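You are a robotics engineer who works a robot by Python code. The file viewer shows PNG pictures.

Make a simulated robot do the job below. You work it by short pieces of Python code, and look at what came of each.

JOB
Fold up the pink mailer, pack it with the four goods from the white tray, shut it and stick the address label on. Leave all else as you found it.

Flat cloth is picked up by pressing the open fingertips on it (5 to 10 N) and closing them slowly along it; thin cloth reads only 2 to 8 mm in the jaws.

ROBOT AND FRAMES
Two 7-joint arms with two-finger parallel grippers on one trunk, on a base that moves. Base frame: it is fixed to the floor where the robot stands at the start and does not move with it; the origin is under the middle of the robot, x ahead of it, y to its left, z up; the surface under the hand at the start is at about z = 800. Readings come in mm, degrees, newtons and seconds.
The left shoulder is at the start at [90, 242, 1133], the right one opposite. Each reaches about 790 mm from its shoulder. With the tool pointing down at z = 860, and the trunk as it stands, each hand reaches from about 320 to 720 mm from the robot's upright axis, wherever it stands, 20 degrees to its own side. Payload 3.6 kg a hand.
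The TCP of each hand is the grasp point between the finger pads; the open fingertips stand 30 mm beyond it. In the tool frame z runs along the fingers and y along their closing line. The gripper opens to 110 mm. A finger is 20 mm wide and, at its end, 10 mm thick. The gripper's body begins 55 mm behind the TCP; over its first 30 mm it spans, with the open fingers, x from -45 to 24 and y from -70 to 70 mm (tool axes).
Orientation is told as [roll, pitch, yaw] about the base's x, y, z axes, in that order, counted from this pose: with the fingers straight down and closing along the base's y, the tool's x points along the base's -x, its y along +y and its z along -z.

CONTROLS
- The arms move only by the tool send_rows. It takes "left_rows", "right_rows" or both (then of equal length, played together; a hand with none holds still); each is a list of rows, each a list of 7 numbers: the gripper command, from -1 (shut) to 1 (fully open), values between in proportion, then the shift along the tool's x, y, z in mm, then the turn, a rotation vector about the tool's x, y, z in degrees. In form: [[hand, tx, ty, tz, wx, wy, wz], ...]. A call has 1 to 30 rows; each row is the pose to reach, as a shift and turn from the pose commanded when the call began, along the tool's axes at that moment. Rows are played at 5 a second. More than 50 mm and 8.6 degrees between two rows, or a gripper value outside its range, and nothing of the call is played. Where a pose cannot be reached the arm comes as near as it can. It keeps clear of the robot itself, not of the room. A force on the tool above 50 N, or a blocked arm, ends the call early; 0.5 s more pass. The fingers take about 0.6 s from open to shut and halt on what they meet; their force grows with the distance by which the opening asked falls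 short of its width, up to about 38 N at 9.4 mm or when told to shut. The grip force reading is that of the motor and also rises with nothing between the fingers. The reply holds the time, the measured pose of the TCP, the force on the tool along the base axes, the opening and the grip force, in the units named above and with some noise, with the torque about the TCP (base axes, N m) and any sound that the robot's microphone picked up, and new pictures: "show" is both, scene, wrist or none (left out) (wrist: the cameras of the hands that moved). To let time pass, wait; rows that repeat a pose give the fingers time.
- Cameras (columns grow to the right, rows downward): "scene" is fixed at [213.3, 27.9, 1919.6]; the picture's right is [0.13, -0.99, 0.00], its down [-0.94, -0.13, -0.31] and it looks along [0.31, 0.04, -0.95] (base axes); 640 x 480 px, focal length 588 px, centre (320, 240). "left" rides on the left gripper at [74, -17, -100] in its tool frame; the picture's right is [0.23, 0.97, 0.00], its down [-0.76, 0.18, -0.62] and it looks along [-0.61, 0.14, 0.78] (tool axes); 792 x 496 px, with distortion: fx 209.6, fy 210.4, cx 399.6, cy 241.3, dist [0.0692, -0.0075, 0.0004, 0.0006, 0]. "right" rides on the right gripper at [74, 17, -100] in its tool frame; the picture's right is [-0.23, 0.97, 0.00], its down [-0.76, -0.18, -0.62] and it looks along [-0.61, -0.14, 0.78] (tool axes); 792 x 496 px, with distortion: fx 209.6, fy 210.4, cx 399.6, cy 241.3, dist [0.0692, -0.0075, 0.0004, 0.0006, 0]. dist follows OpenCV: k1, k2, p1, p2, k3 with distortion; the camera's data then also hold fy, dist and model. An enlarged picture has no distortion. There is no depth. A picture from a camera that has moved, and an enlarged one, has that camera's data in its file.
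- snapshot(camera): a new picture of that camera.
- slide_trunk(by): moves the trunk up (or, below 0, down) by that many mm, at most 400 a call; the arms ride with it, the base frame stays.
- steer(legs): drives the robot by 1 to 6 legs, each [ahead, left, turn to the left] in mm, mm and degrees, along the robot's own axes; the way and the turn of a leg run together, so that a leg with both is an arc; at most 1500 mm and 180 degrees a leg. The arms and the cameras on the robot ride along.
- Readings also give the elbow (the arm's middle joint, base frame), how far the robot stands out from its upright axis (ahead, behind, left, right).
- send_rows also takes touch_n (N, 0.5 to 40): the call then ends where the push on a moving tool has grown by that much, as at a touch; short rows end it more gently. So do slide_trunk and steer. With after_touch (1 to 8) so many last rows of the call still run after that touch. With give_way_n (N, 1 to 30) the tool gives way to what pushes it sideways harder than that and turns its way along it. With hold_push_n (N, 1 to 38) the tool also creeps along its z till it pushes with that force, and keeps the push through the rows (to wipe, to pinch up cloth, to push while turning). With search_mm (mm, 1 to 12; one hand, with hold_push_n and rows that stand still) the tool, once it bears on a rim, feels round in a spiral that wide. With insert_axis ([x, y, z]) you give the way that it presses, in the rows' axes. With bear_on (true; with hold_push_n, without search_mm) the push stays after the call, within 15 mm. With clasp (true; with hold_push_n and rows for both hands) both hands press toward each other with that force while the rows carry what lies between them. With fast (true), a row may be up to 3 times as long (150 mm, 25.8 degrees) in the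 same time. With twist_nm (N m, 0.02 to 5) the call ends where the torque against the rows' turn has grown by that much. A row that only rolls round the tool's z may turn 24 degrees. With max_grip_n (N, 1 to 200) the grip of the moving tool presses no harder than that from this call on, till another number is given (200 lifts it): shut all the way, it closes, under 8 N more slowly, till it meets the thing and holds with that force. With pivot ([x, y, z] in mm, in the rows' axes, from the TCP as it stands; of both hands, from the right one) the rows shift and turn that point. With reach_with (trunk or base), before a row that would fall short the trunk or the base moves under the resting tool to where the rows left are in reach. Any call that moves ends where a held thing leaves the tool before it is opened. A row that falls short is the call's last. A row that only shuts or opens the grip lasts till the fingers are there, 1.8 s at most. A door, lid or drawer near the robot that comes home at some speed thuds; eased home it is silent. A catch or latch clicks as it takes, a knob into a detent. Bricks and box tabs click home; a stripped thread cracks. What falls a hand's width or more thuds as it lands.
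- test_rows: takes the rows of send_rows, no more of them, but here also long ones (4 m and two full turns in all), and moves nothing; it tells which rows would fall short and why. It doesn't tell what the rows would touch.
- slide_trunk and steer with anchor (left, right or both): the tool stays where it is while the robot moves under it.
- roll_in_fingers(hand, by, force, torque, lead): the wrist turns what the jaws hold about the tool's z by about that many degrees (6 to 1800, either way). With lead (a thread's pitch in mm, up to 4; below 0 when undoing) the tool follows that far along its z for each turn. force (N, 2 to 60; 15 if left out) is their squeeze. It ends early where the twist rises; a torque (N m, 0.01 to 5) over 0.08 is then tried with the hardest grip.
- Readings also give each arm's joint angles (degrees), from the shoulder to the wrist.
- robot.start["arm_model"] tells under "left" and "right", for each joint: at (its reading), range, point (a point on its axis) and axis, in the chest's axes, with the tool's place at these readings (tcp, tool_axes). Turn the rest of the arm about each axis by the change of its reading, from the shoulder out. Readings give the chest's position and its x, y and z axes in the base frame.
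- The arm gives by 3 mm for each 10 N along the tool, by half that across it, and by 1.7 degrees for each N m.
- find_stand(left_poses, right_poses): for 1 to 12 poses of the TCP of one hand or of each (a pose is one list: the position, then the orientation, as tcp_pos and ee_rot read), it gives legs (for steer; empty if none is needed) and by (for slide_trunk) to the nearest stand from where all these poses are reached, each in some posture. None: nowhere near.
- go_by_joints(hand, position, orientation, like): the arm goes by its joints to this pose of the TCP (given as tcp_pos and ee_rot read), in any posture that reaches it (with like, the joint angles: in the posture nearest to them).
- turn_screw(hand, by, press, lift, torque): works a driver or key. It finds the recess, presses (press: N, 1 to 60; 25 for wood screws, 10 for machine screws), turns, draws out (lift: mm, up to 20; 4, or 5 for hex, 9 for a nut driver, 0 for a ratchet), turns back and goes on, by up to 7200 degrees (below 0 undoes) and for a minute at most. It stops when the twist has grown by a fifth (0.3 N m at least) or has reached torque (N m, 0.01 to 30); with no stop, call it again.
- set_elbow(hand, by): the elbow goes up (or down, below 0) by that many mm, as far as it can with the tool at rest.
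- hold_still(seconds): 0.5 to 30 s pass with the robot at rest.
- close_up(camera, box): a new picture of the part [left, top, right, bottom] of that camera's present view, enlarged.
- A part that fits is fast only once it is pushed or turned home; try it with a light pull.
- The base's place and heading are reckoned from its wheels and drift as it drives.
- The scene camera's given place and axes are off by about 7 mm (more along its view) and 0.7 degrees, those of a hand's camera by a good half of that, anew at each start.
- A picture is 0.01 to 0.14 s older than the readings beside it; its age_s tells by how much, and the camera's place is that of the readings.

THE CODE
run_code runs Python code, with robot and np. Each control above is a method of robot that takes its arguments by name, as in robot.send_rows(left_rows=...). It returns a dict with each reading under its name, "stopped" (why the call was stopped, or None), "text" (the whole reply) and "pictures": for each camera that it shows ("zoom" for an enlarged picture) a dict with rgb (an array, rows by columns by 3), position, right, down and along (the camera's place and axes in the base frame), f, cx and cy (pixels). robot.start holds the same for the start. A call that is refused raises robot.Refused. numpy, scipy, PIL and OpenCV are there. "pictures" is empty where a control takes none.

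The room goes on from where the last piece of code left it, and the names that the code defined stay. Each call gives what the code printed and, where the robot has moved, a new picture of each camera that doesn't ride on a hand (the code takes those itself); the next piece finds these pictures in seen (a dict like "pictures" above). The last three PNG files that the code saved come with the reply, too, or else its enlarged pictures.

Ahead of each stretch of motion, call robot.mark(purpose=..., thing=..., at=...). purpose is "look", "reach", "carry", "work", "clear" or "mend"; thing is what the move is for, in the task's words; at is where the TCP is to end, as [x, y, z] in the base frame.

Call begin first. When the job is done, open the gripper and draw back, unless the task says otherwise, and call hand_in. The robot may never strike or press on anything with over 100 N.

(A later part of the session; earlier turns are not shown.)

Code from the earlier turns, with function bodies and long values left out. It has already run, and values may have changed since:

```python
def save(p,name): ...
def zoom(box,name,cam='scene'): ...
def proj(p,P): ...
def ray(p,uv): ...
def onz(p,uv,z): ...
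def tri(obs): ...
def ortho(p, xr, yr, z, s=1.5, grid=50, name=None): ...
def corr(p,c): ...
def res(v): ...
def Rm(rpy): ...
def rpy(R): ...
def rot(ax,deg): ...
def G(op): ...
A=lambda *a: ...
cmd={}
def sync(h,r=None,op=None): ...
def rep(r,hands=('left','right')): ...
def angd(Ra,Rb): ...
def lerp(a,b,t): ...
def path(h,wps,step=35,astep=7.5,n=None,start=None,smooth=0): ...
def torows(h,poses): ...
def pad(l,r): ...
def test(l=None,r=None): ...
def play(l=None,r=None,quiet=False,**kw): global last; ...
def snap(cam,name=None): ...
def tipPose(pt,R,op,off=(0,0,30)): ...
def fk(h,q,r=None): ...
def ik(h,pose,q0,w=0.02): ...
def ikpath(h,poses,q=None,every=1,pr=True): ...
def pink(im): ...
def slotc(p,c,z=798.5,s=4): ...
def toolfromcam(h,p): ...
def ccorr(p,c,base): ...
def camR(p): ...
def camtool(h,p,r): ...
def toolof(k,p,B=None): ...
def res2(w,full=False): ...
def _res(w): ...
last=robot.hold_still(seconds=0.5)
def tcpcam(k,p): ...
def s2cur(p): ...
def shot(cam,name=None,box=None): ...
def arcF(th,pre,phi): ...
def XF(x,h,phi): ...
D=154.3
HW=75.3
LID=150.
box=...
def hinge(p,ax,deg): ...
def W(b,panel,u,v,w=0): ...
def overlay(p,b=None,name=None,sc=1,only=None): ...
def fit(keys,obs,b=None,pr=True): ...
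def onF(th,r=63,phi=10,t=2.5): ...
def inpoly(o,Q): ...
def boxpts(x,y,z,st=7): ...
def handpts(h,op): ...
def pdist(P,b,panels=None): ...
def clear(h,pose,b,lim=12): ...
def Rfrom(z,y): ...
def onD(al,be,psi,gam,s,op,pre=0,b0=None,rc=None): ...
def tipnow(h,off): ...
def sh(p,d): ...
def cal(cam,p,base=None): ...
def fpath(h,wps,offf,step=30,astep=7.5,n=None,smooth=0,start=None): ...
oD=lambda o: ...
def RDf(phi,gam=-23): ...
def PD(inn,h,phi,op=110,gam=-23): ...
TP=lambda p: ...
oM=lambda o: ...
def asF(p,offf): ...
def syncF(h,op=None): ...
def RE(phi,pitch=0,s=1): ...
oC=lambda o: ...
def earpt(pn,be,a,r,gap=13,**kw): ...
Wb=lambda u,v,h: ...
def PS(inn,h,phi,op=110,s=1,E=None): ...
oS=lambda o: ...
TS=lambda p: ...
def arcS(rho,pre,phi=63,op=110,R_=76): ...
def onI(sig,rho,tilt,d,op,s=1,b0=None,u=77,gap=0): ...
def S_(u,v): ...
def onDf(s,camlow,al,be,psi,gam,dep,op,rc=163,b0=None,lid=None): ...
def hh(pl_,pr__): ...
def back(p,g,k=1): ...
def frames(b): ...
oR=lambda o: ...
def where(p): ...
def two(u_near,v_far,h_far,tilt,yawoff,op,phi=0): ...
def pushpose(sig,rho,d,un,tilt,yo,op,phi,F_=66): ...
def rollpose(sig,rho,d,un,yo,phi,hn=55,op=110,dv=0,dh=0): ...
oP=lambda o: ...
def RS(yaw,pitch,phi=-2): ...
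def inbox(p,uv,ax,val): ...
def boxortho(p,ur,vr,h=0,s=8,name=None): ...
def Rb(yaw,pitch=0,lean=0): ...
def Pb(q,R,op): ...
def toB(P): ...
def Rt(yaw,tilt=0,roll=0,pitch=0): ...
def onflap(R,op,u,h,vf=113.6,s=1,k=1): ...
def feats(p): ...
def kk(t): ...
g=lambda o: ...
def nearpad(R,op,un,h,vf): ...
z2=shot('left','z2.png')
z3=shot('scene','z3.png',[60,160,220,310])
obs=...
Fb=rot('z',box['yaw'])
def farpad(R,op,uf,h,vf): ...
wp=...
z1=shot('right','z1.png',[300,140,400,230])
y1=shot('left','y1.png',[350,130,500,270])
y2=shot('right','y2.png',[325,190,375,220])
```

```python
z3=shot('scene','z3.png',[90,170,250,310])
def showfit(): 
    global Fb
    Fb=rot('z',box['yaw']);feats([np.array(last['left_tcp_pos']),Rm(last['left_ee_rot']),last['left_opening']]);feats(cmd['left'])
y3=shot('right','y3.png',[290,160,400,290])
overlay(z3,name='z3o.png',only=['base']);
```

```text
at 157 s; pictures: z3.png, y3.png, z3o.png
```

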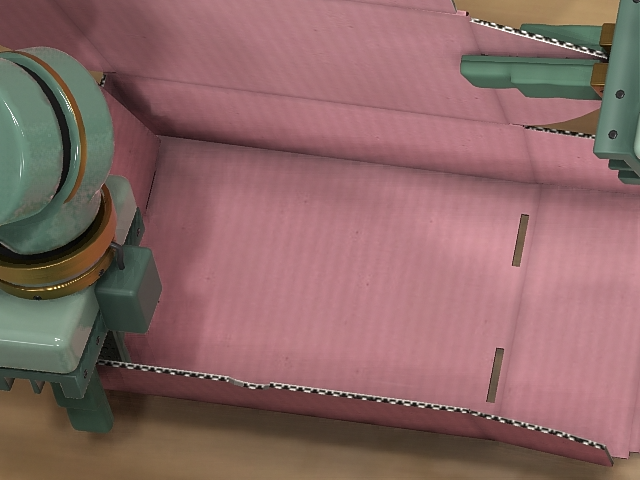

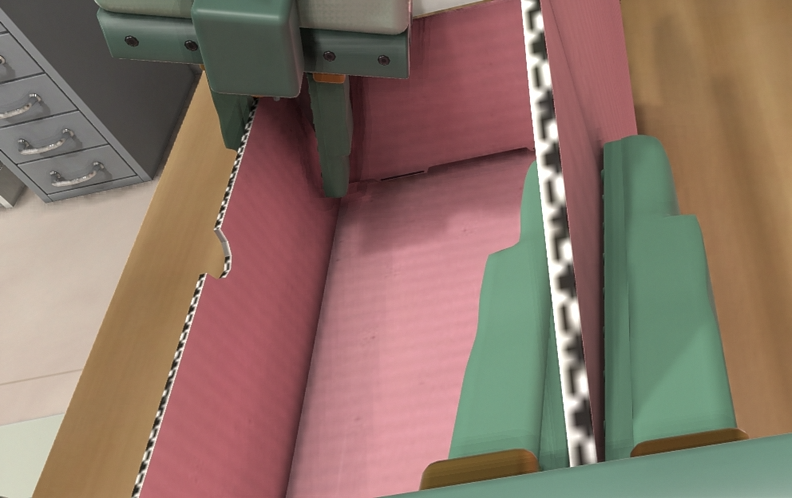

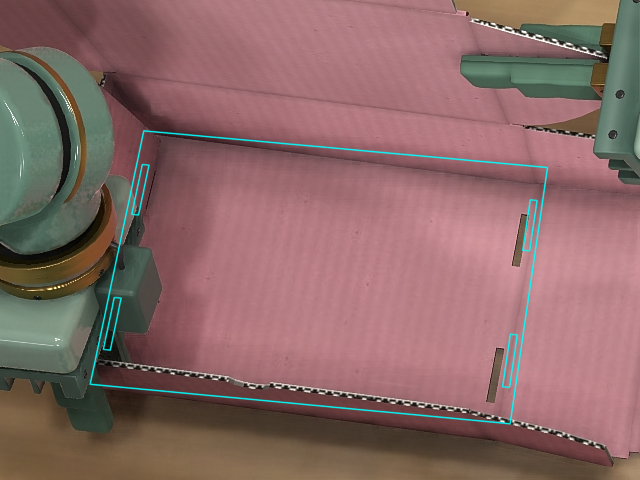

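```python
obs=[(z3,(525,214),'base',133.4,-114.6),(z3,(516,266),'base',102.4,-114.6),(z3,(500,348),'base',51.8,-114.6),(z3,(491,402),'base',20.8,-114.6),
(z3,(170,136),'base',(D-1.3,0),(D-1.3,100)),(z3,(520,182),'base',(D-1.3,0),(D-1.3,100)),
(y3,(340,205),'base',(1.3,0),(1.3,100)),(y3,(286,495),'base',(1.3,0),(1.3,100)),
(y3,(256,110),'F',(-HW+1.3,0,1.3),(-HW+1.3,100,1.3)),(y3,(142,490),'F',(-HW+1.3,0,1.3),(-HW+1.3,100,1.3)),
(z3,(110,360),'F',(-HW+1.3,0,1.3),(-HW+1.3,100,1.3)),(z3,(460,407),'F',(-HW+1.3,0,1.3),(-HW+1.3,100,1.3)),
(z3,(130,75),'B',(D+HW-1.3,0,1.3),(D+HW-1.3,100,1.3)),(z3,(500,121),'B',(D+HW-1.3,0,1.3),(D+HW-1.3,100,1.3)),
(y1,(411,127),'base',-1.5,122.3,-1.35)]
fit(['x','y','yaw','F','B'],obs);showfit()
print('tab',inbox(y2,(262,293),2,0),inbox(y2,(453,254),2,0),inbox(y2,(262,293),2,1.5),'rear edge',inbox(z3,(160,139),2,3),inbox(z3,(160,139),2,4.5))
print('wall top',inbox(y1,(254,264),2,75.1),inbox(y1,(284,279),2,76),inbox(y1,(263,328),2,79))
```

```text
{'x': 423.3, 'y': 363.8, 'yaw': 0.6, 'F': 88.9, 'B': 81.4} max res 4.5
tcp [ 2.3 94.  53.3] rail end [76.9 70.3 82.3] [ 75.8 118.2  84.6] far tip [ 11.5 105.9  16.8] [ 2.7 85.6 19.5] far root [ 41.  106.3  87. ]
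  near pad at h=74 [-2.4 82.9 74. ]
  near pad at h=74 [ -3.2 102.9  74. ]
tcp [ 3.9 94.4 53.5] rail end [78.5 71.  82.7] [ 77.1 118.9  85.3] far tip [ 13.  106.5  17.2] [ 4.3 86.1 19.8] far root [ 42.1 106.7  87.5]
  near pad at h=74 [-0.5 83.1 74. ]
  near pad at h=74 [ -1.5 103.1  74. ]
tab [ 17.3 110.9   0. ] [ 43.  110.7   0. ] [ 18.2 109.1   1.5] rear edge [152.4 105.9   3. ] [152.  105.3   4.5]
wall top [ -2.1 118.6  75.1] [  2.4 118.8  76. ] [  2.3 112.9  79. ]
at 157 s; pictures: none, as the robot has not moved
```

```python
c=cmd['left'];d0=Fb@A(-1.5,1,0)
rows=[[c[0]+d0*min(1,k/2)+A(0,0,-1.5*k),c[1],27] for k in range(1,9)]
play(l=rows,touch_n=6)
r=robot.hold_still(seconds=.5);last.update(r);rep(last);showfit()
y1=shot('left','y1.png',[350,130,500,270])
y2=shot('right','y2.png',[325,190,375,220])
z1=shot('right','z1.png',[300,140,400,230])
```

```text
left joints allow a turn about the tool's z of: [220.0, -190.0] | stops so far: 2, the hardest at 65 N | stopped in row 5 (left hand): the force on the tool changed by as much as was asked; the commanded pose now lies on the row's line, as far along as the tool got
t 158.7 stopped: stopped in row 5 (left hand): the force on the tool changed by as much as was asked; the commanded pose now lies on the row's line, as far along as the tool got
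  left [423.4 459.3 850.2] [-20.7   2.5 -88.1] F [ 0.8 -2.4 -0.6] T [0.0, -0.15, -0.01] op 27.6 gf 1.5 J [  77   32  -78  106  134 -127   31] el [ 348  717 1027]
  right [585.8 232.2 973.9] [  1.8  75.6 -88.5] F [-0.7  2.1 -1.6] T [0.11, 0.23, 0.0] op 2.7 gf 34.6 J [ 66  40 -54  84 -69  70 -92] el [311 -91 999]
t 159.2 stopped: None
  left [423.5 459.  850.7] [-21.2   2.7 -88. ] F [ 1.1 -1.6 -0.3] T [-0.09, -0.18, -0.07] op 27.5 gf 2.4 J [  78   32  -78  106  134 -127   31] el [ 348  714 1026]
  right [586.  232.2 973.9] [  1.8  75.5 -88.2] F [ 0.4  0.7 -1.7] T [0.08, 0.18, 0.0] op 2.7 gf 34.5 J [ 66  40 -54  84 -69  70 -92] el [ 309  -90 1002]
   left_mean force [0.59, -1.85, -0.1]
   right_mean force [-0.83, 1.53, -0.64]
tcp [ 1.2 95.2 50. ] rail end [75.8 71.6 79.1] [ 74.6 119.6  81.4] far tip [ 11.8 107.2  13. ] [ 3.  86.9 15.7] far root [ 41.2 107.6  83.2]
  near pad at h=74 [-3.7 84.  74. ]
  near pad at h=74 [ -4.6 103.9  74. ]
tcp [ 1.1 95.5 49.5] rail end [75.4 71.9 79.4] [ 74.3 119.8  81.5] far tip [ 11.9 107.4  12.7] [ 3.  87.  15.3] far root [ 40.6 108.   83.1]
  near pad at h=74 [-3.6 84.3 74. ]
  near pad at h=74 [ -4.4 104.3  74. ]
at 159 s; pictures: scene, y1.png, y2.png, z1.png
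```

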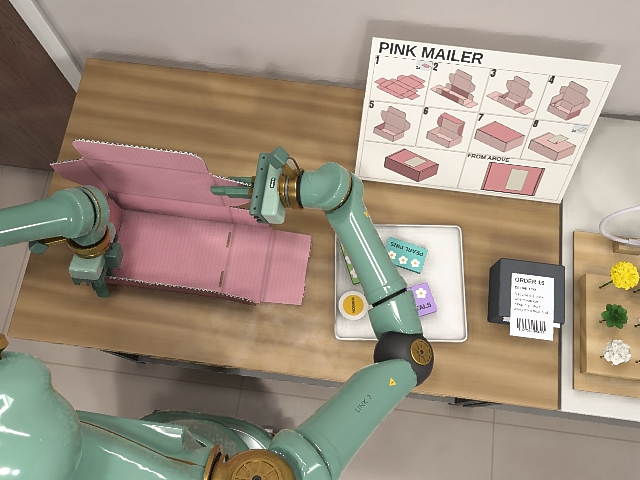

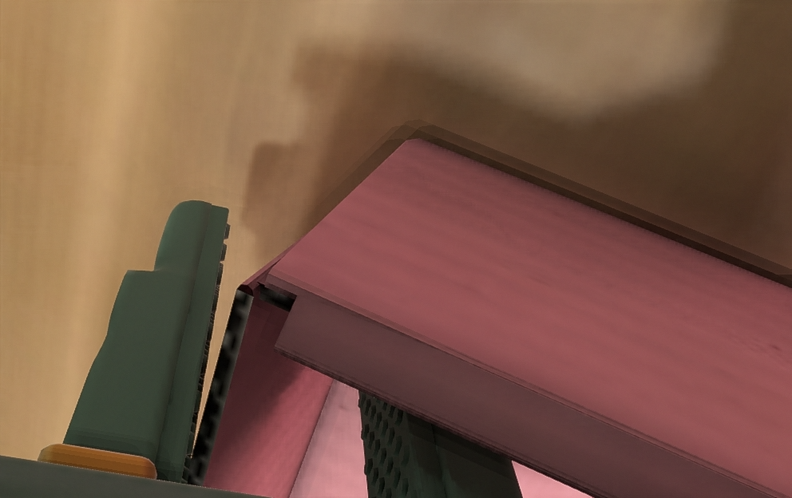

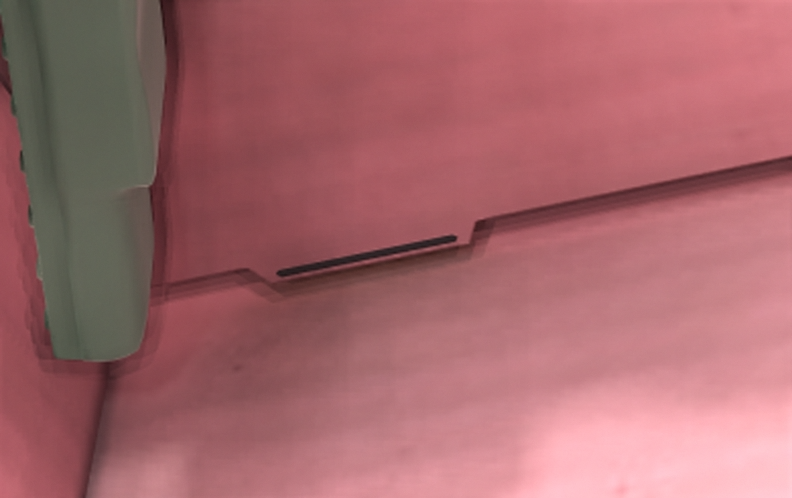

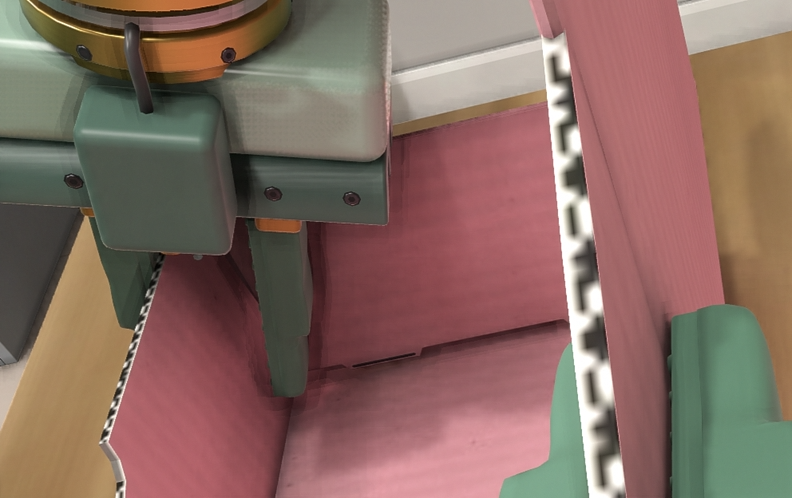

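```python
def turn(p,pt,Rw,op=None): return [pt+Rw@(p[0]-pt),Rw@p[1],p[2] if op is None else op]
robot.mark(purpose='work',thing='left side wall of the mailer (tabs into slots)',at=[423,462,848])
c=sh(cmd['left'],(0,0,-3.5));pv=Wb(75,114,76)
rows=[c]+[sh(turn(c,pv,rot(Fb[:,0],a)),Fb@A(0,a*.3,0)) for a in(1.7,3.4,5)]
play(l=rows+[rows[-1]]*2);showfit()
y1=shot('left','y1.png',[350,130,500,270])
y2=shot('right','y2.png',[325,190,375,220])
z3=shot('scene','z3.png',[90,170,250,310])
```

```text
left joints allow a turn about the tool's z of: [220.0, -190.0] | stops so far: 2, the hardest at 65 N
t 160.4 stopped: None
  left [423.9 462.1 846.2] [-20.7   7.3 -88. ] F [ 2.7 -5.   4.3] T [-0.06, -0.23, -0.15] op 27.7 gf 3.4 J [  80   30  -82  104  135 -129   34] el [ 354  709 1038]
  right [585.1 234.1 973.3] [  1.2  75.4 -89. ] F [-2.3  4.3 -0.2] T [-0.11, 0.26, 0.0] op 2.7 gf 34.8 J [ 67  40 -54  84 -69  70 -92] el [ 310  -91 1003]
   left_mean force [2.15, -4.66, 4.57]
   right_mean force [-1.79, 3.56, -0.63]
tcp [ 1.6 98.3 45.5] rail end [76.  72.4 73.1] [ 74.8 120.   79.2] far tip [ 12.6 113.3   9.6] [ 3.8 92.7 10.6] far root [ 41.5 108.   79.8]
  near pad at h=74 [-1.5 84.4 74. ]
  near pad at h=74 [ -2.9 104.6  74. ]
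tcp [ 1.1 99.7 44.5] rail end [75.4 73.6 72.2] [ 74.3 121.1  78.5] far tip [ 11.9 114.7   8.8] [ 3.  94.2  9.7] far root [ 40.6 109.2  79.1]
  near pad at h=74 [-1.3 85.7 74. ]
  near pad at h=74 [ -2.8 105.8  74. ]
at 160 s; pictures: scene, y1.png, y2.png, z3.png
```

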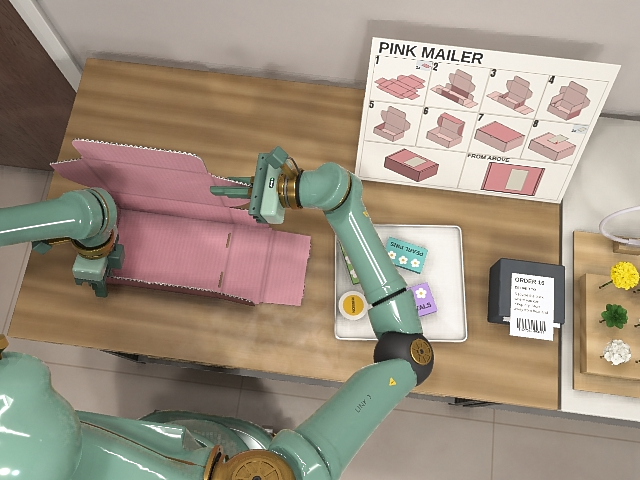

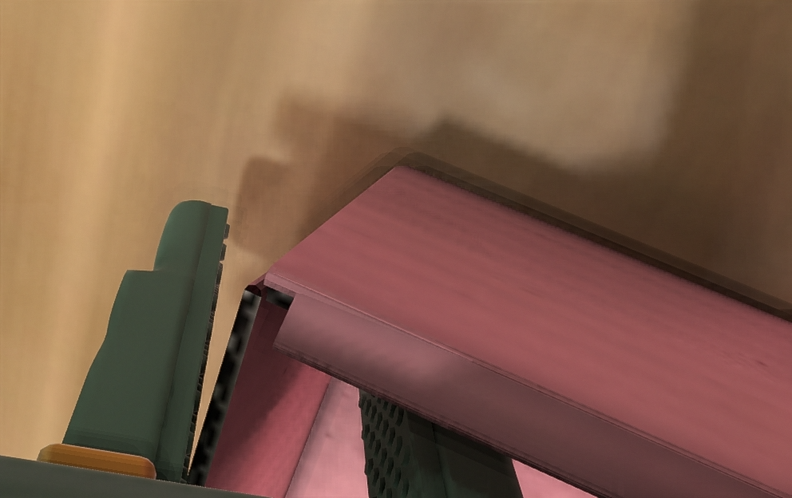

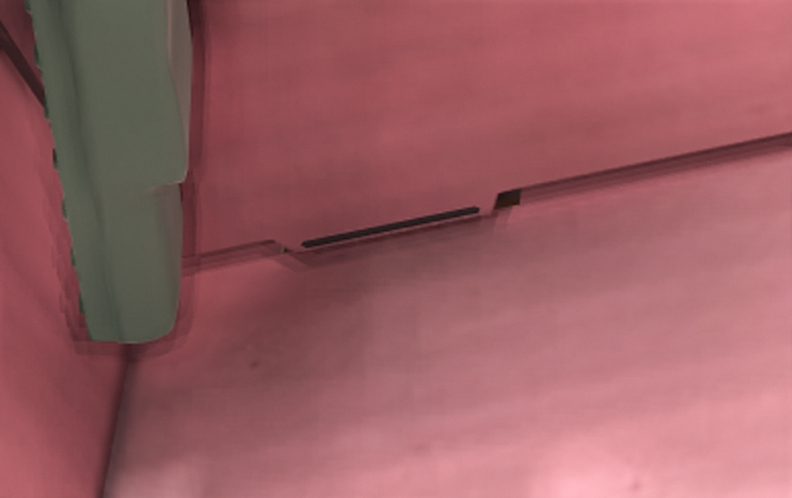

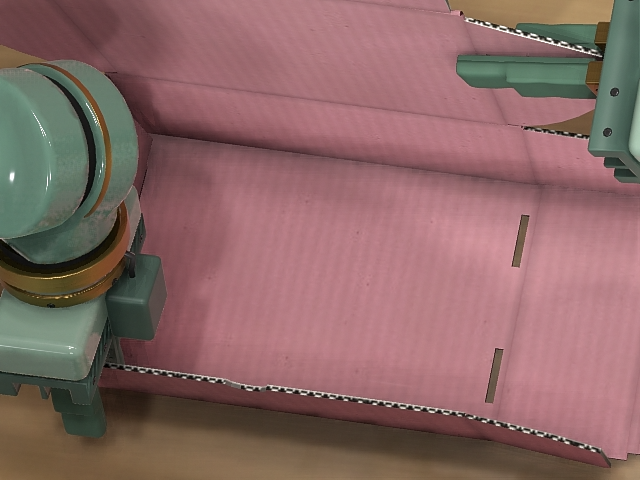

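```python
c=cmd['left'];pv=Wb(75,114,76)
a=sh(turn(c,pv,rot(Fb[:,0],2.0)),Fb@A(0,1.5,0))
play(l=[lerp(c,a,.5),a,a,[a[0],a[1],22],[a[0],a[1],22]],quiet=True)
y2=shot('right','y2.png',[325,190,375,220]);rep(last)
sync('right',op=0);cmd['right'][0]=cmd['right'][0]-A(.15,.15,.15)*np.array(last['right_ft_force']);c=cmd['right'];d=Fb@A(-.58,.81,0)
play(r=[sh(c,d*k) for k in(3,6,9,11,11,11)])
y1=shot('right','y1.png',[325,190,375,220])
z3=shot('scene','z3.png',[90,170,250,310])
```

```text
left joints allow a turn about the tool's z of: [230.0, -180.0] | stops so far: 2, the hardest at 65 N
t 162.1 stopped: None
  left [424.3 464.3 847.3] [-20.1   9.2 -88.3] F [ 2.7 -5.9  3.1] T [-0.26, -0.54, -0.3] op 25.1 gf 10.6 J [  81   30  -84  104  136 -130   36] el [ 362  705 1039]
  right [585.  235.5 974. ] [  0.5  75.5 -89.3] F [-2.8  4.4 -0.4] T [-0.04, 0.37, 0.01] op 2.7 gf 34.8 J [ 66  40 -54  84 -69  70 -92] el [ 310  -91 1003]
   left_mean force [2.99, -5.96, 3.88]
   right_mean force [-2.27, 5.07, -0.87]
right joints allow a turn about the tool's z of: [320.0, -80.0] | stops so far: 2, the hardest at 65 N
t 163.5 stopped: None
  left [422.9 466.4 844.8] [-20.3   9.5 -88. ] F [-2.5  2.7  1.4] T [-0.23, -0.53, -0.18] op 24.0 gf 7.1 J [  81   30  -84  104  136 -130   36] el [ 357  708 1038]
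  right [580.4 238.6 973. ] [  4.9  75.3 -85.5] F [ 2.  -3.4  1. ] T [0.24, -0.13, -0.05] op 2.7 gf 34.4 J [ 66  40 -54  86 -70  68 -90] el [ 311  -91 1001]
   left_mean force [-2.7, 2.11, 2.14]
   right_mean force [2.86, -4.05, 1.83]
at 164 s; pictures: scene, y2.png, y1.png, z3.png
```

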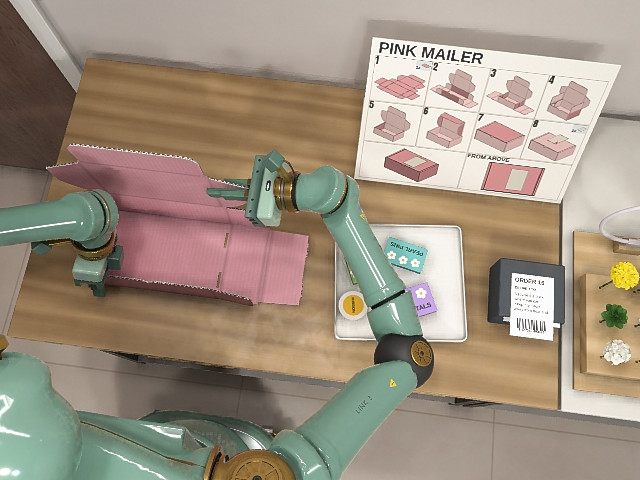

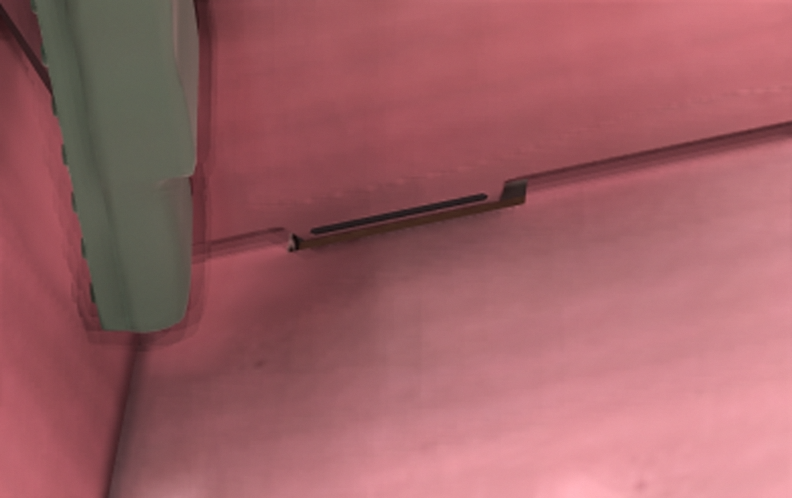

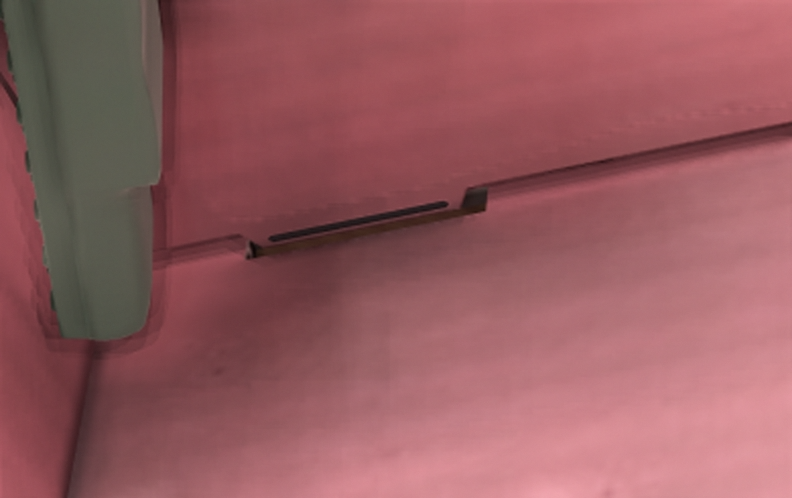

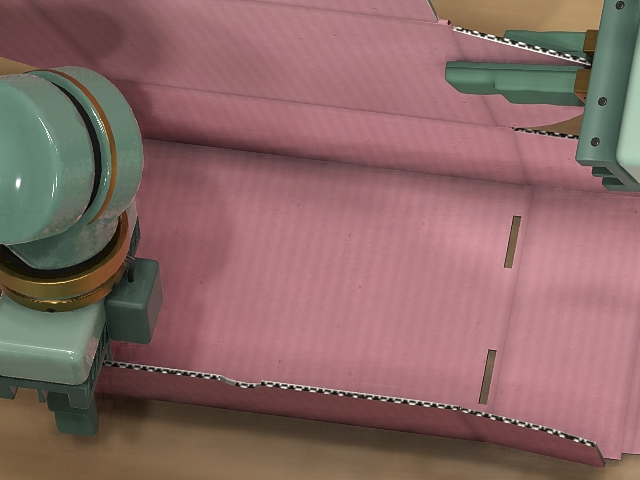

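```python
z4=shot('scene','z4.png',[110,140,230,230])
y4=shot('left','y4.png',[520,180,792,400])
y5=shot('left','y5.png')
```

```text
at 164 s; pictures: z4.png, y4.png, y5.png
```

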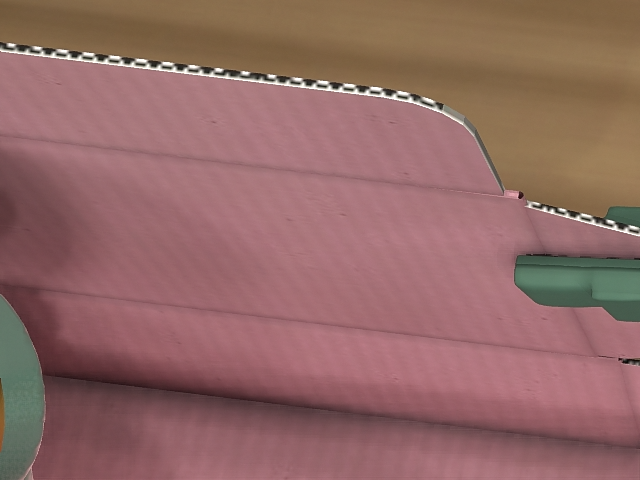

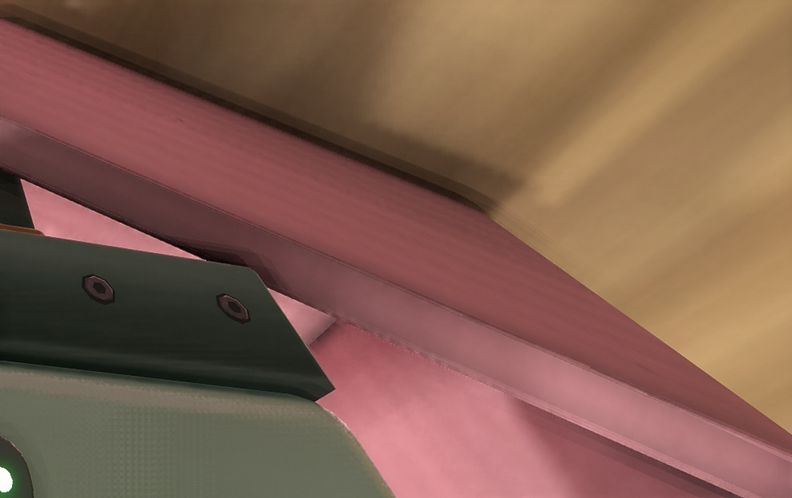

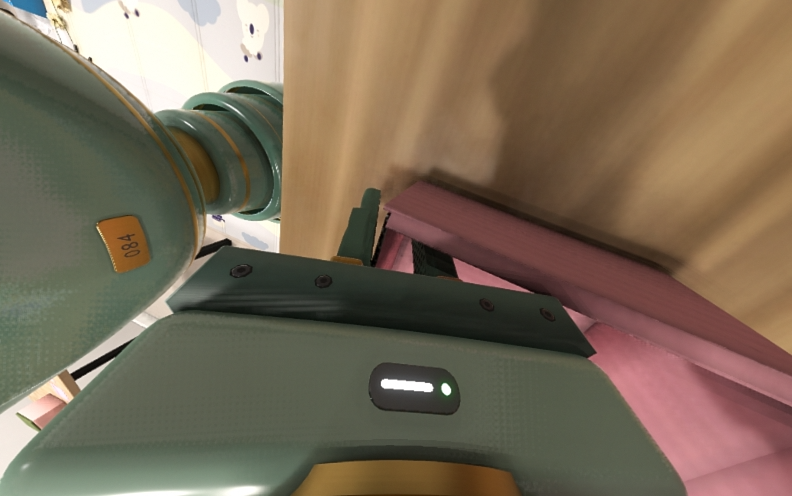

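```python
obs=[(z3,(516,216),'base',133.4,-114.6),(z3,(508.5,268),'base',102.4,-114.6),(z3,(492,350),'base',51.8,-114.6),(z3,(483.5,404),'base',20.8,-114.6),
(z4,(50,375),'base',(D-1.3,0),(D-1.3,100)),(z4,(600,444),'base',(D-1.3,0),(D-1.3,100)),
(z3,(110,362),'F',(-HW+1.3,0,1.3),(-HW+1.3,100,1.3)),(z3,(460,406),'F',(-HW+1.3,0,1.3),(-HW+1.3,100,1.3)),
(z4,(20,287),'B',(D+HW-1.3,0,1.3),(D+HW-1.3,100,1.3)),(z4,(600,356),'B',(D+HW-1.3,0,1.3),(D+HW-1.3,100,1.3)),
(z4,(10,135),'lid',(D+HW+LID-1.3,0,1.3),(D+HW+LID-1.3,100,1.3)),(z4,(490,193),'lid',(D+HW+LID-1.3,0,1.3),(D+HW+LID-1.3,100,1.3))]
fit(['x','y','yaw','F','B','lid'],obs);showfit()
print(np.round(Fb.T@Rm(last['right_ee_rot']),3),toB(last['right_tcp_pos']))
y6=shot('right','y6.png',[360,100,440,290])
```

```text
{'x': 422.4, 'y': 368.5, 'yaw': 0.5, 'F': 91.2, 'B': 83.6, 'lid': 8.0} max res 0.7
tcp [ 1.3 97.9 44.1] rail end [75.5 71.  71.2] [ 74.2 118.4  79.1] far tip [ 10.7 114.1   9.5] [ 1.9 93.6  9.7] far root [ 39.2 106.2  79.7]
  near pad at h=74 [ 0.7 82.8 74. ]
  near pad at h=74 [ -1.1 103.   74. ]
tcp [ 1.7 97.6 44. ] rail end [76.  70.7 70.8] [ 74.8 118.   78.7] far tip [ 10.1 113.7   9.8] [ 1.2 93.2  9.9] far root [ 38.8 105.8  79.8]
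  near pad at h=74 [ 2.3 82.4 74. ]
  near pad at h=74 [  0.6 102.7  74. ]
[[-0.   1.   0. ]
 [ 0.3 -0.   1. ]
 [ 1.   0.  -0.3]] [ 156.9 -131.1  172.3]
at 164 s; pictures: y6.png
```

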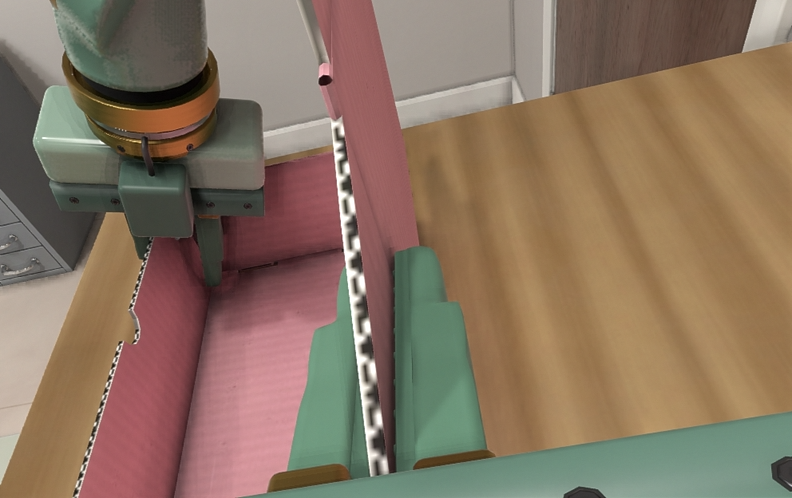

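```python
c=cmd['right'];d=Fb@A(-.58,.81,0)
play(r=[sh(c,d*k) for k in(3,6,8,8,8)])
y1=shot('right','y1.png',[325,190,375,220])
z3=shot('scene','z3.png',[90,170,250,310])
z4=shot('scene','z4.png',[110,140,230,230])
```

```text
right joints allow a turn about the tool's z of: [320.0, -80.0] | stops so far: 2, the hardest at 65 N
t 164.6 stopped: None
  left [422.7 466.5 844.9] [-20.6   9.5 -88. ] F [-3.4  3.4  2.2] T [-0.1, -0.37, -0.18] op 24.0 gf 5.5 J [  81   30  -84  104  136 -130   36] el [ 357  708 1038]
  right [576.2 245.  974.8] [  6.4  75.3 -84.2] F [ 3.6 -5.4  2.3] T [-0.08, -0.27, -0.03] op 2.7 gf 34.7 J [ 65  40 -54  88 -70  66 -89] el [ 306  -92 1000]
   left_mean force [-2.99, 3.26, 2.97]
   right_mean force [3.07, -5.41, 1.62]
at 165 s; pictures: scene, y1.png, z3.png, z4.png
```

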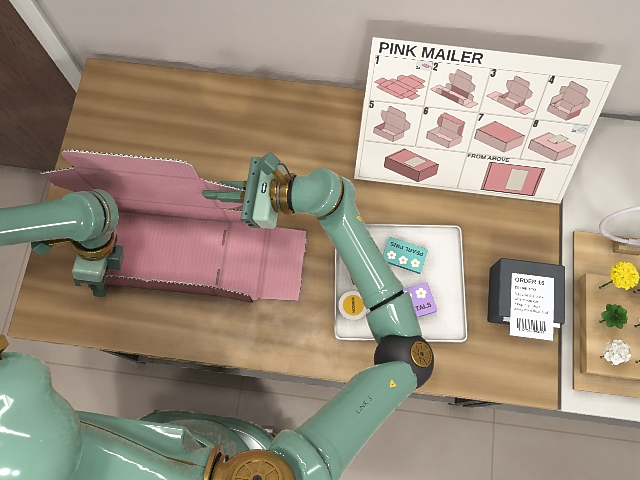

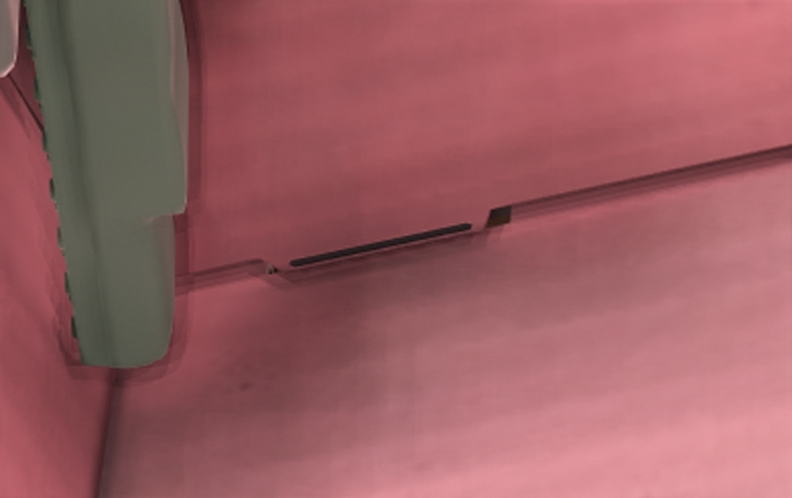

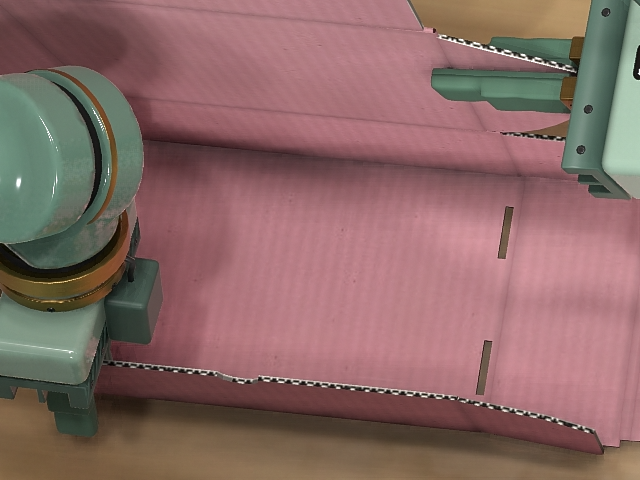

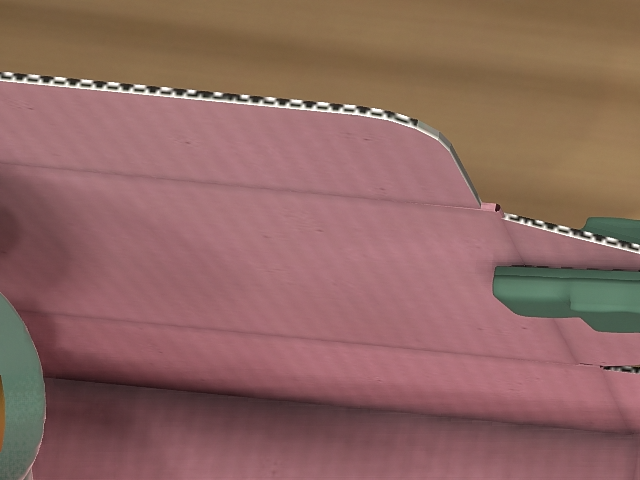

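```python
y4=shot('left','y4.png',[560,260,660,340])
obs=[(z3,(510,207),'base',133.4,-114.6),(z3,(502.5,259),'base',102.4,-114.6),(z3,(488.5,340),'base',51.8,-114.6),(z3,(481,395),'base',20.8,-114.6),
(z4,(50,377),'base',(D-1.3,0),(D-1.3,100)),(z4,(600,431),'base',(D-1.3,0),(D-1.3,100)),
(z3,(110,360),'F',(-HW+1.3,0,1.3),(-HW+1.3,100,1.3)),(z3,(450,395),'F',(-HW+1.3,0,1.3),(-HW+1.3,100,1.3)),
(z4,(30,311),'B',(D+HW-1.3,0,1.3),(D+HW-1.3,100,1.3)),(z4,(590,365),'B',(D+HW-1.3,0,1.3),(D+HW-1.3,100,1.3)),
(z4,(10,162),'lid',(D+HW+LID-1.3,0,1.3),(D+HW+LID-1.3,100,1.3)),(z4,(470,207),'lid',(D+HW+LID-1.3,0,1.3),(D+HW+LID-1.3,100,1.3))]
fit(['x','y','yaw','F','B','lid'],obs);showfit()
```

```text
{'x': 424.7, 'y': 370.1, 'yaw': 1.9, 'F': 91.4, 'B': 90.4, 'lid': 1.6} max res 1.0
tcp [ 1.1 96.4 44.2] rail end [74.9 67.8 70.9] [ 74.7 115.1  78.8] far tip [ 10.8 112.4   9.6] [ 1.5 92.   9.8] far root [ 39.4 103.8  79.6]
  near pad at h=74 [ 0.3 81.3 74. ]
  near pad at h=74 [ -0.9 101.5  74. ]
tcp [ 1.8 96.  44. ] rail end [75.4 67.2 70.8] [ 75.4 114.6  78.7] far tip [ 10.5 111.9   9.8] [ 1.2 91.5  9.9] far root [ 39.1 103.2  79.8]
  near pad at h=74 [ 2.  80.8 74. ]
  near pad at h=74 [  0.8 101.1  74. ]
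at 165 s; pictures: y4.png
```

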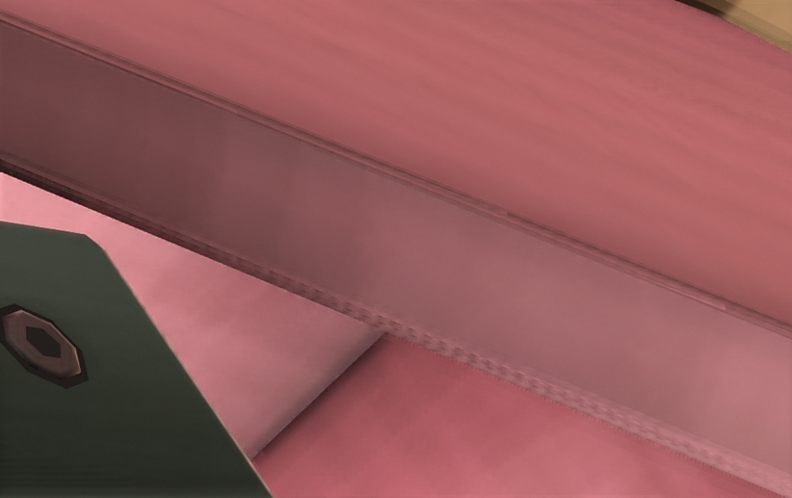

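```python
c=cmd['left'];pn=Wb(0,90,74);pf=Wb(6,112,10)
def adj(c,dp,dy,op=None):
    a=turn(c,pn,rot(Fb[:,1],dp+1e-9));return turn(a,pf,rot('z',dy+1e-9),op)
rows=[adj(c,-1.5,1.2),adj(c,-2.2,4),adj(c,-2.2,7),adj(c,-2.2,7),adj(c,-2.2,7)]
play(l=rows);showfit()
y4=shot('left','y4.png',[540,230,680,340])
y1=shot('right','y1.png',[325,190,375,220])
z4=shot('scene','z4.png',[110,140,230,230])
```

```text
left joints allow a turn about the tool's z of: [230.0, -180.0] | stops so far: 2, the hardest at 65 N
t 165.7 stopped: None
  left [424.2 467.2 846.2] [-18.1   9.6 -81.1] F [-5.1  3.7  4.5] T [-0.16, -0.54, -0.29] op 25.0 gf 10.2 J [  81   32  -84  106  133 -127   40] el [ 354  714 1038]
  right [575.9 245.2 975.8] [  7.   75.4 -83.6] F [ 5.3 -3.1 -0.5] T [0.02, -0.34, -0.05] op 2.7 gf 34.1 J [ 65  40 -54  88 -70  66 -89] el [ 306  -92 1000]
   left_mean force [-5.74, 3.59, 3.61]
   right_mean force [4.45, -3.94, 0.79]
tcp [ 2.7 97.1 45.5] rail end [77.9 76.7 75.3] [ 72.1 123.7  83.3] far tip [ 12.4 114.3  11.2] [ 5.4 93.1 10.9] far root [ 38.8 108.5  82.3]
  near pad at h=74 [ 1.4 81.8 74. ]
  near pad at h=74 [ -2.2 101.8  74. ]
tcp [ 4.9 95.7 44.1] rail end [80.4 76.  73.7] [ 74.3 123.   81.6] far tip [ 13.  112.7  10.2] [ 6.2 91.4 10. ] far root [ 39.7 107.3  81.3]
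  near pad at h=74 [ 5.8 80.5 74. ]
  near pad at h=74 [  2.1 100.5  74. ]
at 166 s; pictures: scene, y4.png, y1.png, z4.png
```

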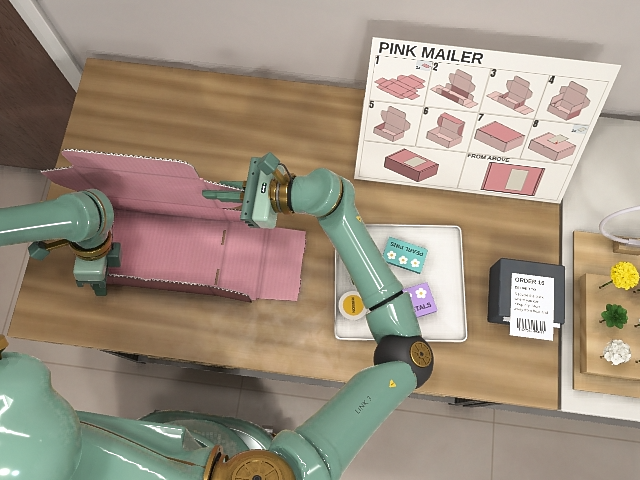

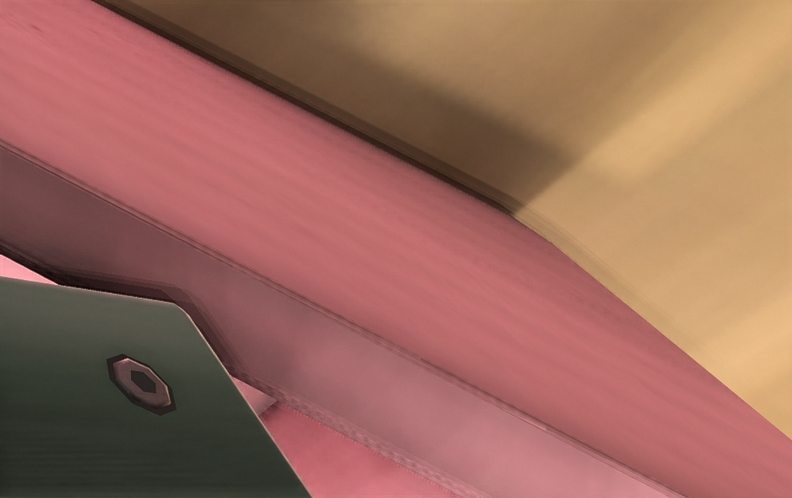

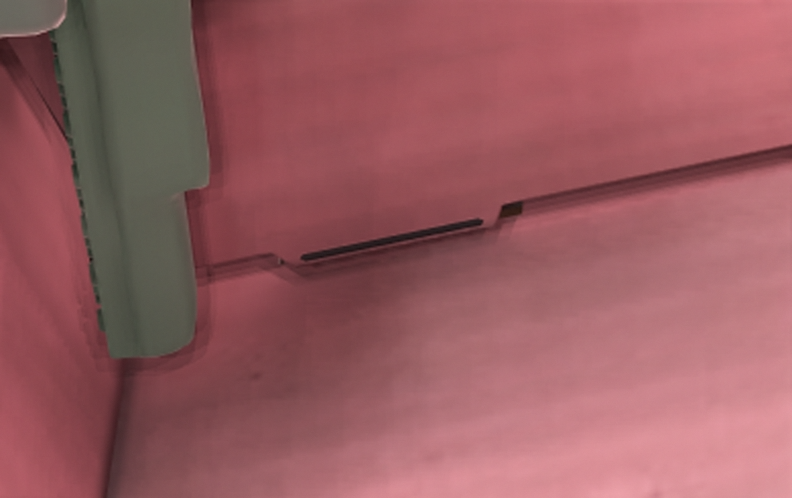

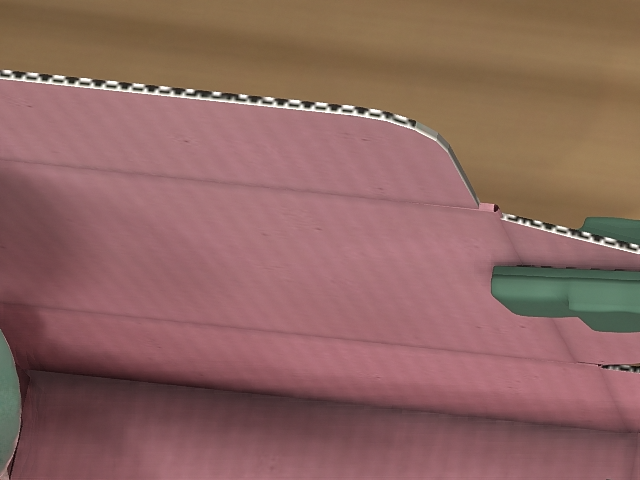

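```python
c=cmd['left'];a=sh(turn(c,pn,rot(Fb[:,1],2.2)),Fb@A(-1,0,-2.5));pv=Wb(74,117,77)
b_=sh(turn(a,pv,rot(Fb[:,0],3)),Fb@A(0,1.5,-1))
rows=[lerp(c,a,.5),a,lerp(a,b_,.5),b_,b_,b_]
play(l=rows);showfit()
y4=shot('left','y4.png',[540,230,680,340])
y1=shot('right','y1.png',[325,190,375,220])
z4=shot('scene','z4.png',[110,140,230,230])
```

```text
left joints allow a turn about the tool's z of: [230.0, -180.0] | stops so far: 2, the hardest at 65 N
t 167.0 stopped: None
  left [424.4 468.7 845.1] [-19.5  11.8 -81.7] F [-3.8 -2.4  9.8] T [-0.53, -1.01, -0.5] op 26.3 gf 15.6 J [  82   30  -86  104  135 -128   41] el [ 360  708 1045]
  right [576.1 246.7 975.3] [  6.3  75.5 -84.2] F [ 3.3 -1.9  1.1] T [-0.03, -0.26, -0.04] op 2.7 gf 34.8 J [ 65  40 -54  88 -70  66 -89] el [ 308  -89 1000]
   left_mean force [-1.57, -2.84, 9.91]
   right_mean force [2.93, -1.53, 0.71]
tcp [ 2.9 98.5 44.4] rail end [78.9 76.8 71.3] [ 73.6 123.5  81.1] far tip [ 12.4 117.1  10.3] [ 5.3 95.9  9.5] far root [ 40.8 108.6  80.4]
  near pad at h=74 [ 2.2 82.  74. ]
  near pad at h=74 [ -1.5 102.1  74. ]
tcp [ 2.7 99.1 39.4] rail end [79.3 78.1 65. ] [ 73.5 124.5  75.6] far tip [  9.5 117.9   6.1] [ 2.7 96.6  5.1] far root [ 38.9 108.8  75.7]
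  near pad at h=74 [ 7.1 81.4 74. ]
  near pad at h=74 [  2.9 101.6  74. ]
at 167 s; pictures: scene, y4.png, y1.png, z4.png
```

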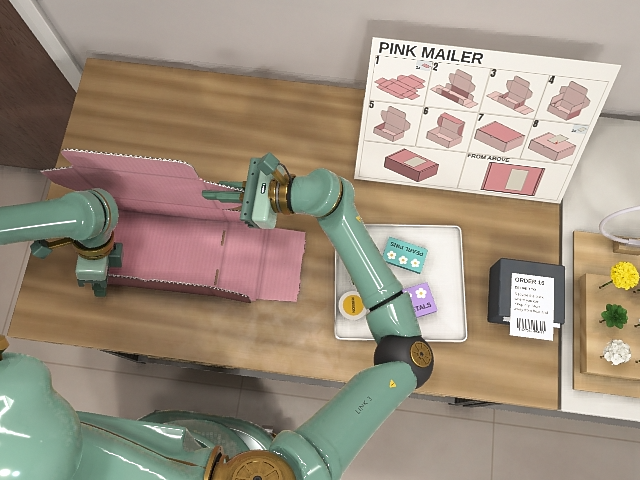

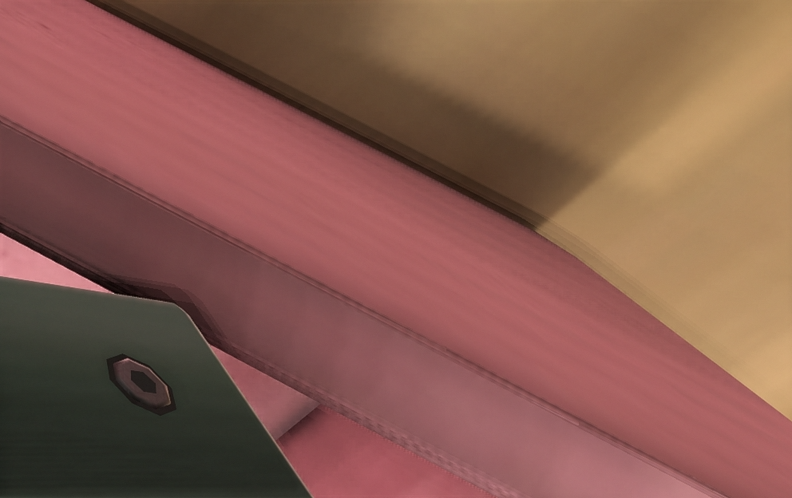

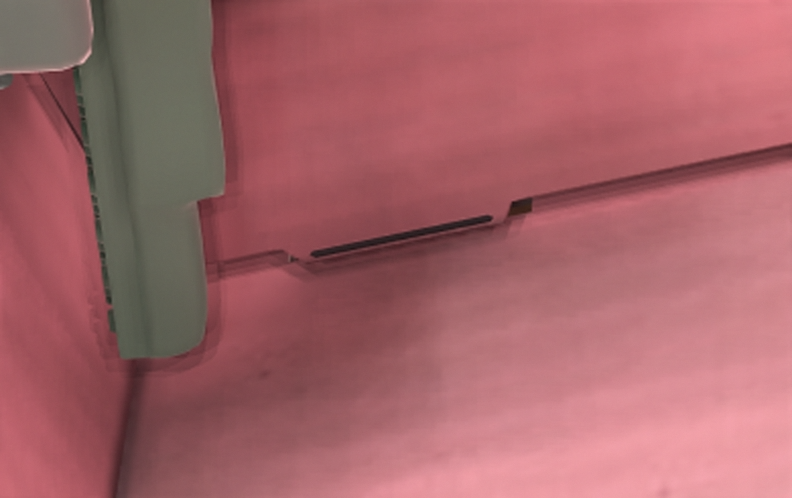

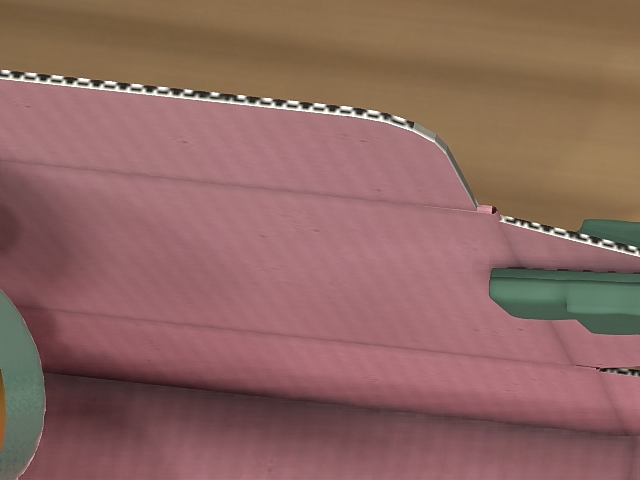

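```python
c=cmd['left'];a=[c[0]+Fb@A(0,1,0),c[1],27.5]
play(l=[a]*4);showfit()
y4=shot('left','y4.png',[540,230,680,340])
y1=shot('right','y1.png',[325,190,375,220])
z4=shot('scene','z4.png',[110,140,230,230])
```

```text
left joints allow a turn about the tool's z of: [230.0, -180.0] | stops so far: 2, the hardest at 65 N
t 168.3 stopped: None
  left [424.9 469.3 843.1] [-19.6  13.  -81.1] F [ 1.3 -3.   3.9] T [0.15, -0.52, -0.33] op 29.3 gf 7.6 J [  83   30  -87  103  136 -128   42] el [ 360  705 1049]
  right [575.2 248.4 973.1] [  4.   75.5 -86.3] F [0.7 1.5 5.6] T [-0.69, 0.0, 0.0] op 2.7 gf 34.7 J [ 65  40 -54  88 -70  66 -89] el [305 -92 996]
   left_mean force [-0.01, -1.49, 7.26]
   right_mean force [0.97, -0.23, 2.65]
tcp [ 3.4 99.1 42.4] rail end [79.7 77.7 68.5] [ 74.  124.1  79.3] far tip [ 13.9 118.7   8.1] [ 7.1 97.5  6.9] far root [ 42.7 109.2  77.9]
  near pad at h=74 [ 2.4 81.3 74. ]
  near pad at h=74 [ -1.7 101.5  74. ]
tcp [  2.7 100.1  39.4] rail end [79.3 79.1 65. ] [ 73.5 125.5  75.6] far tip [ 12.  119.4   5.2] [ 5.2 98.1  4.2] far root [ 41.4 110.3  74.8]
  near pad at h=74 [ 4.2 82.1 74. ]
  near pad at h=74 [ -0.  102.2  74. ]
at 168 s; pictures: scene, y4.png, y1.png, z4.png
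```

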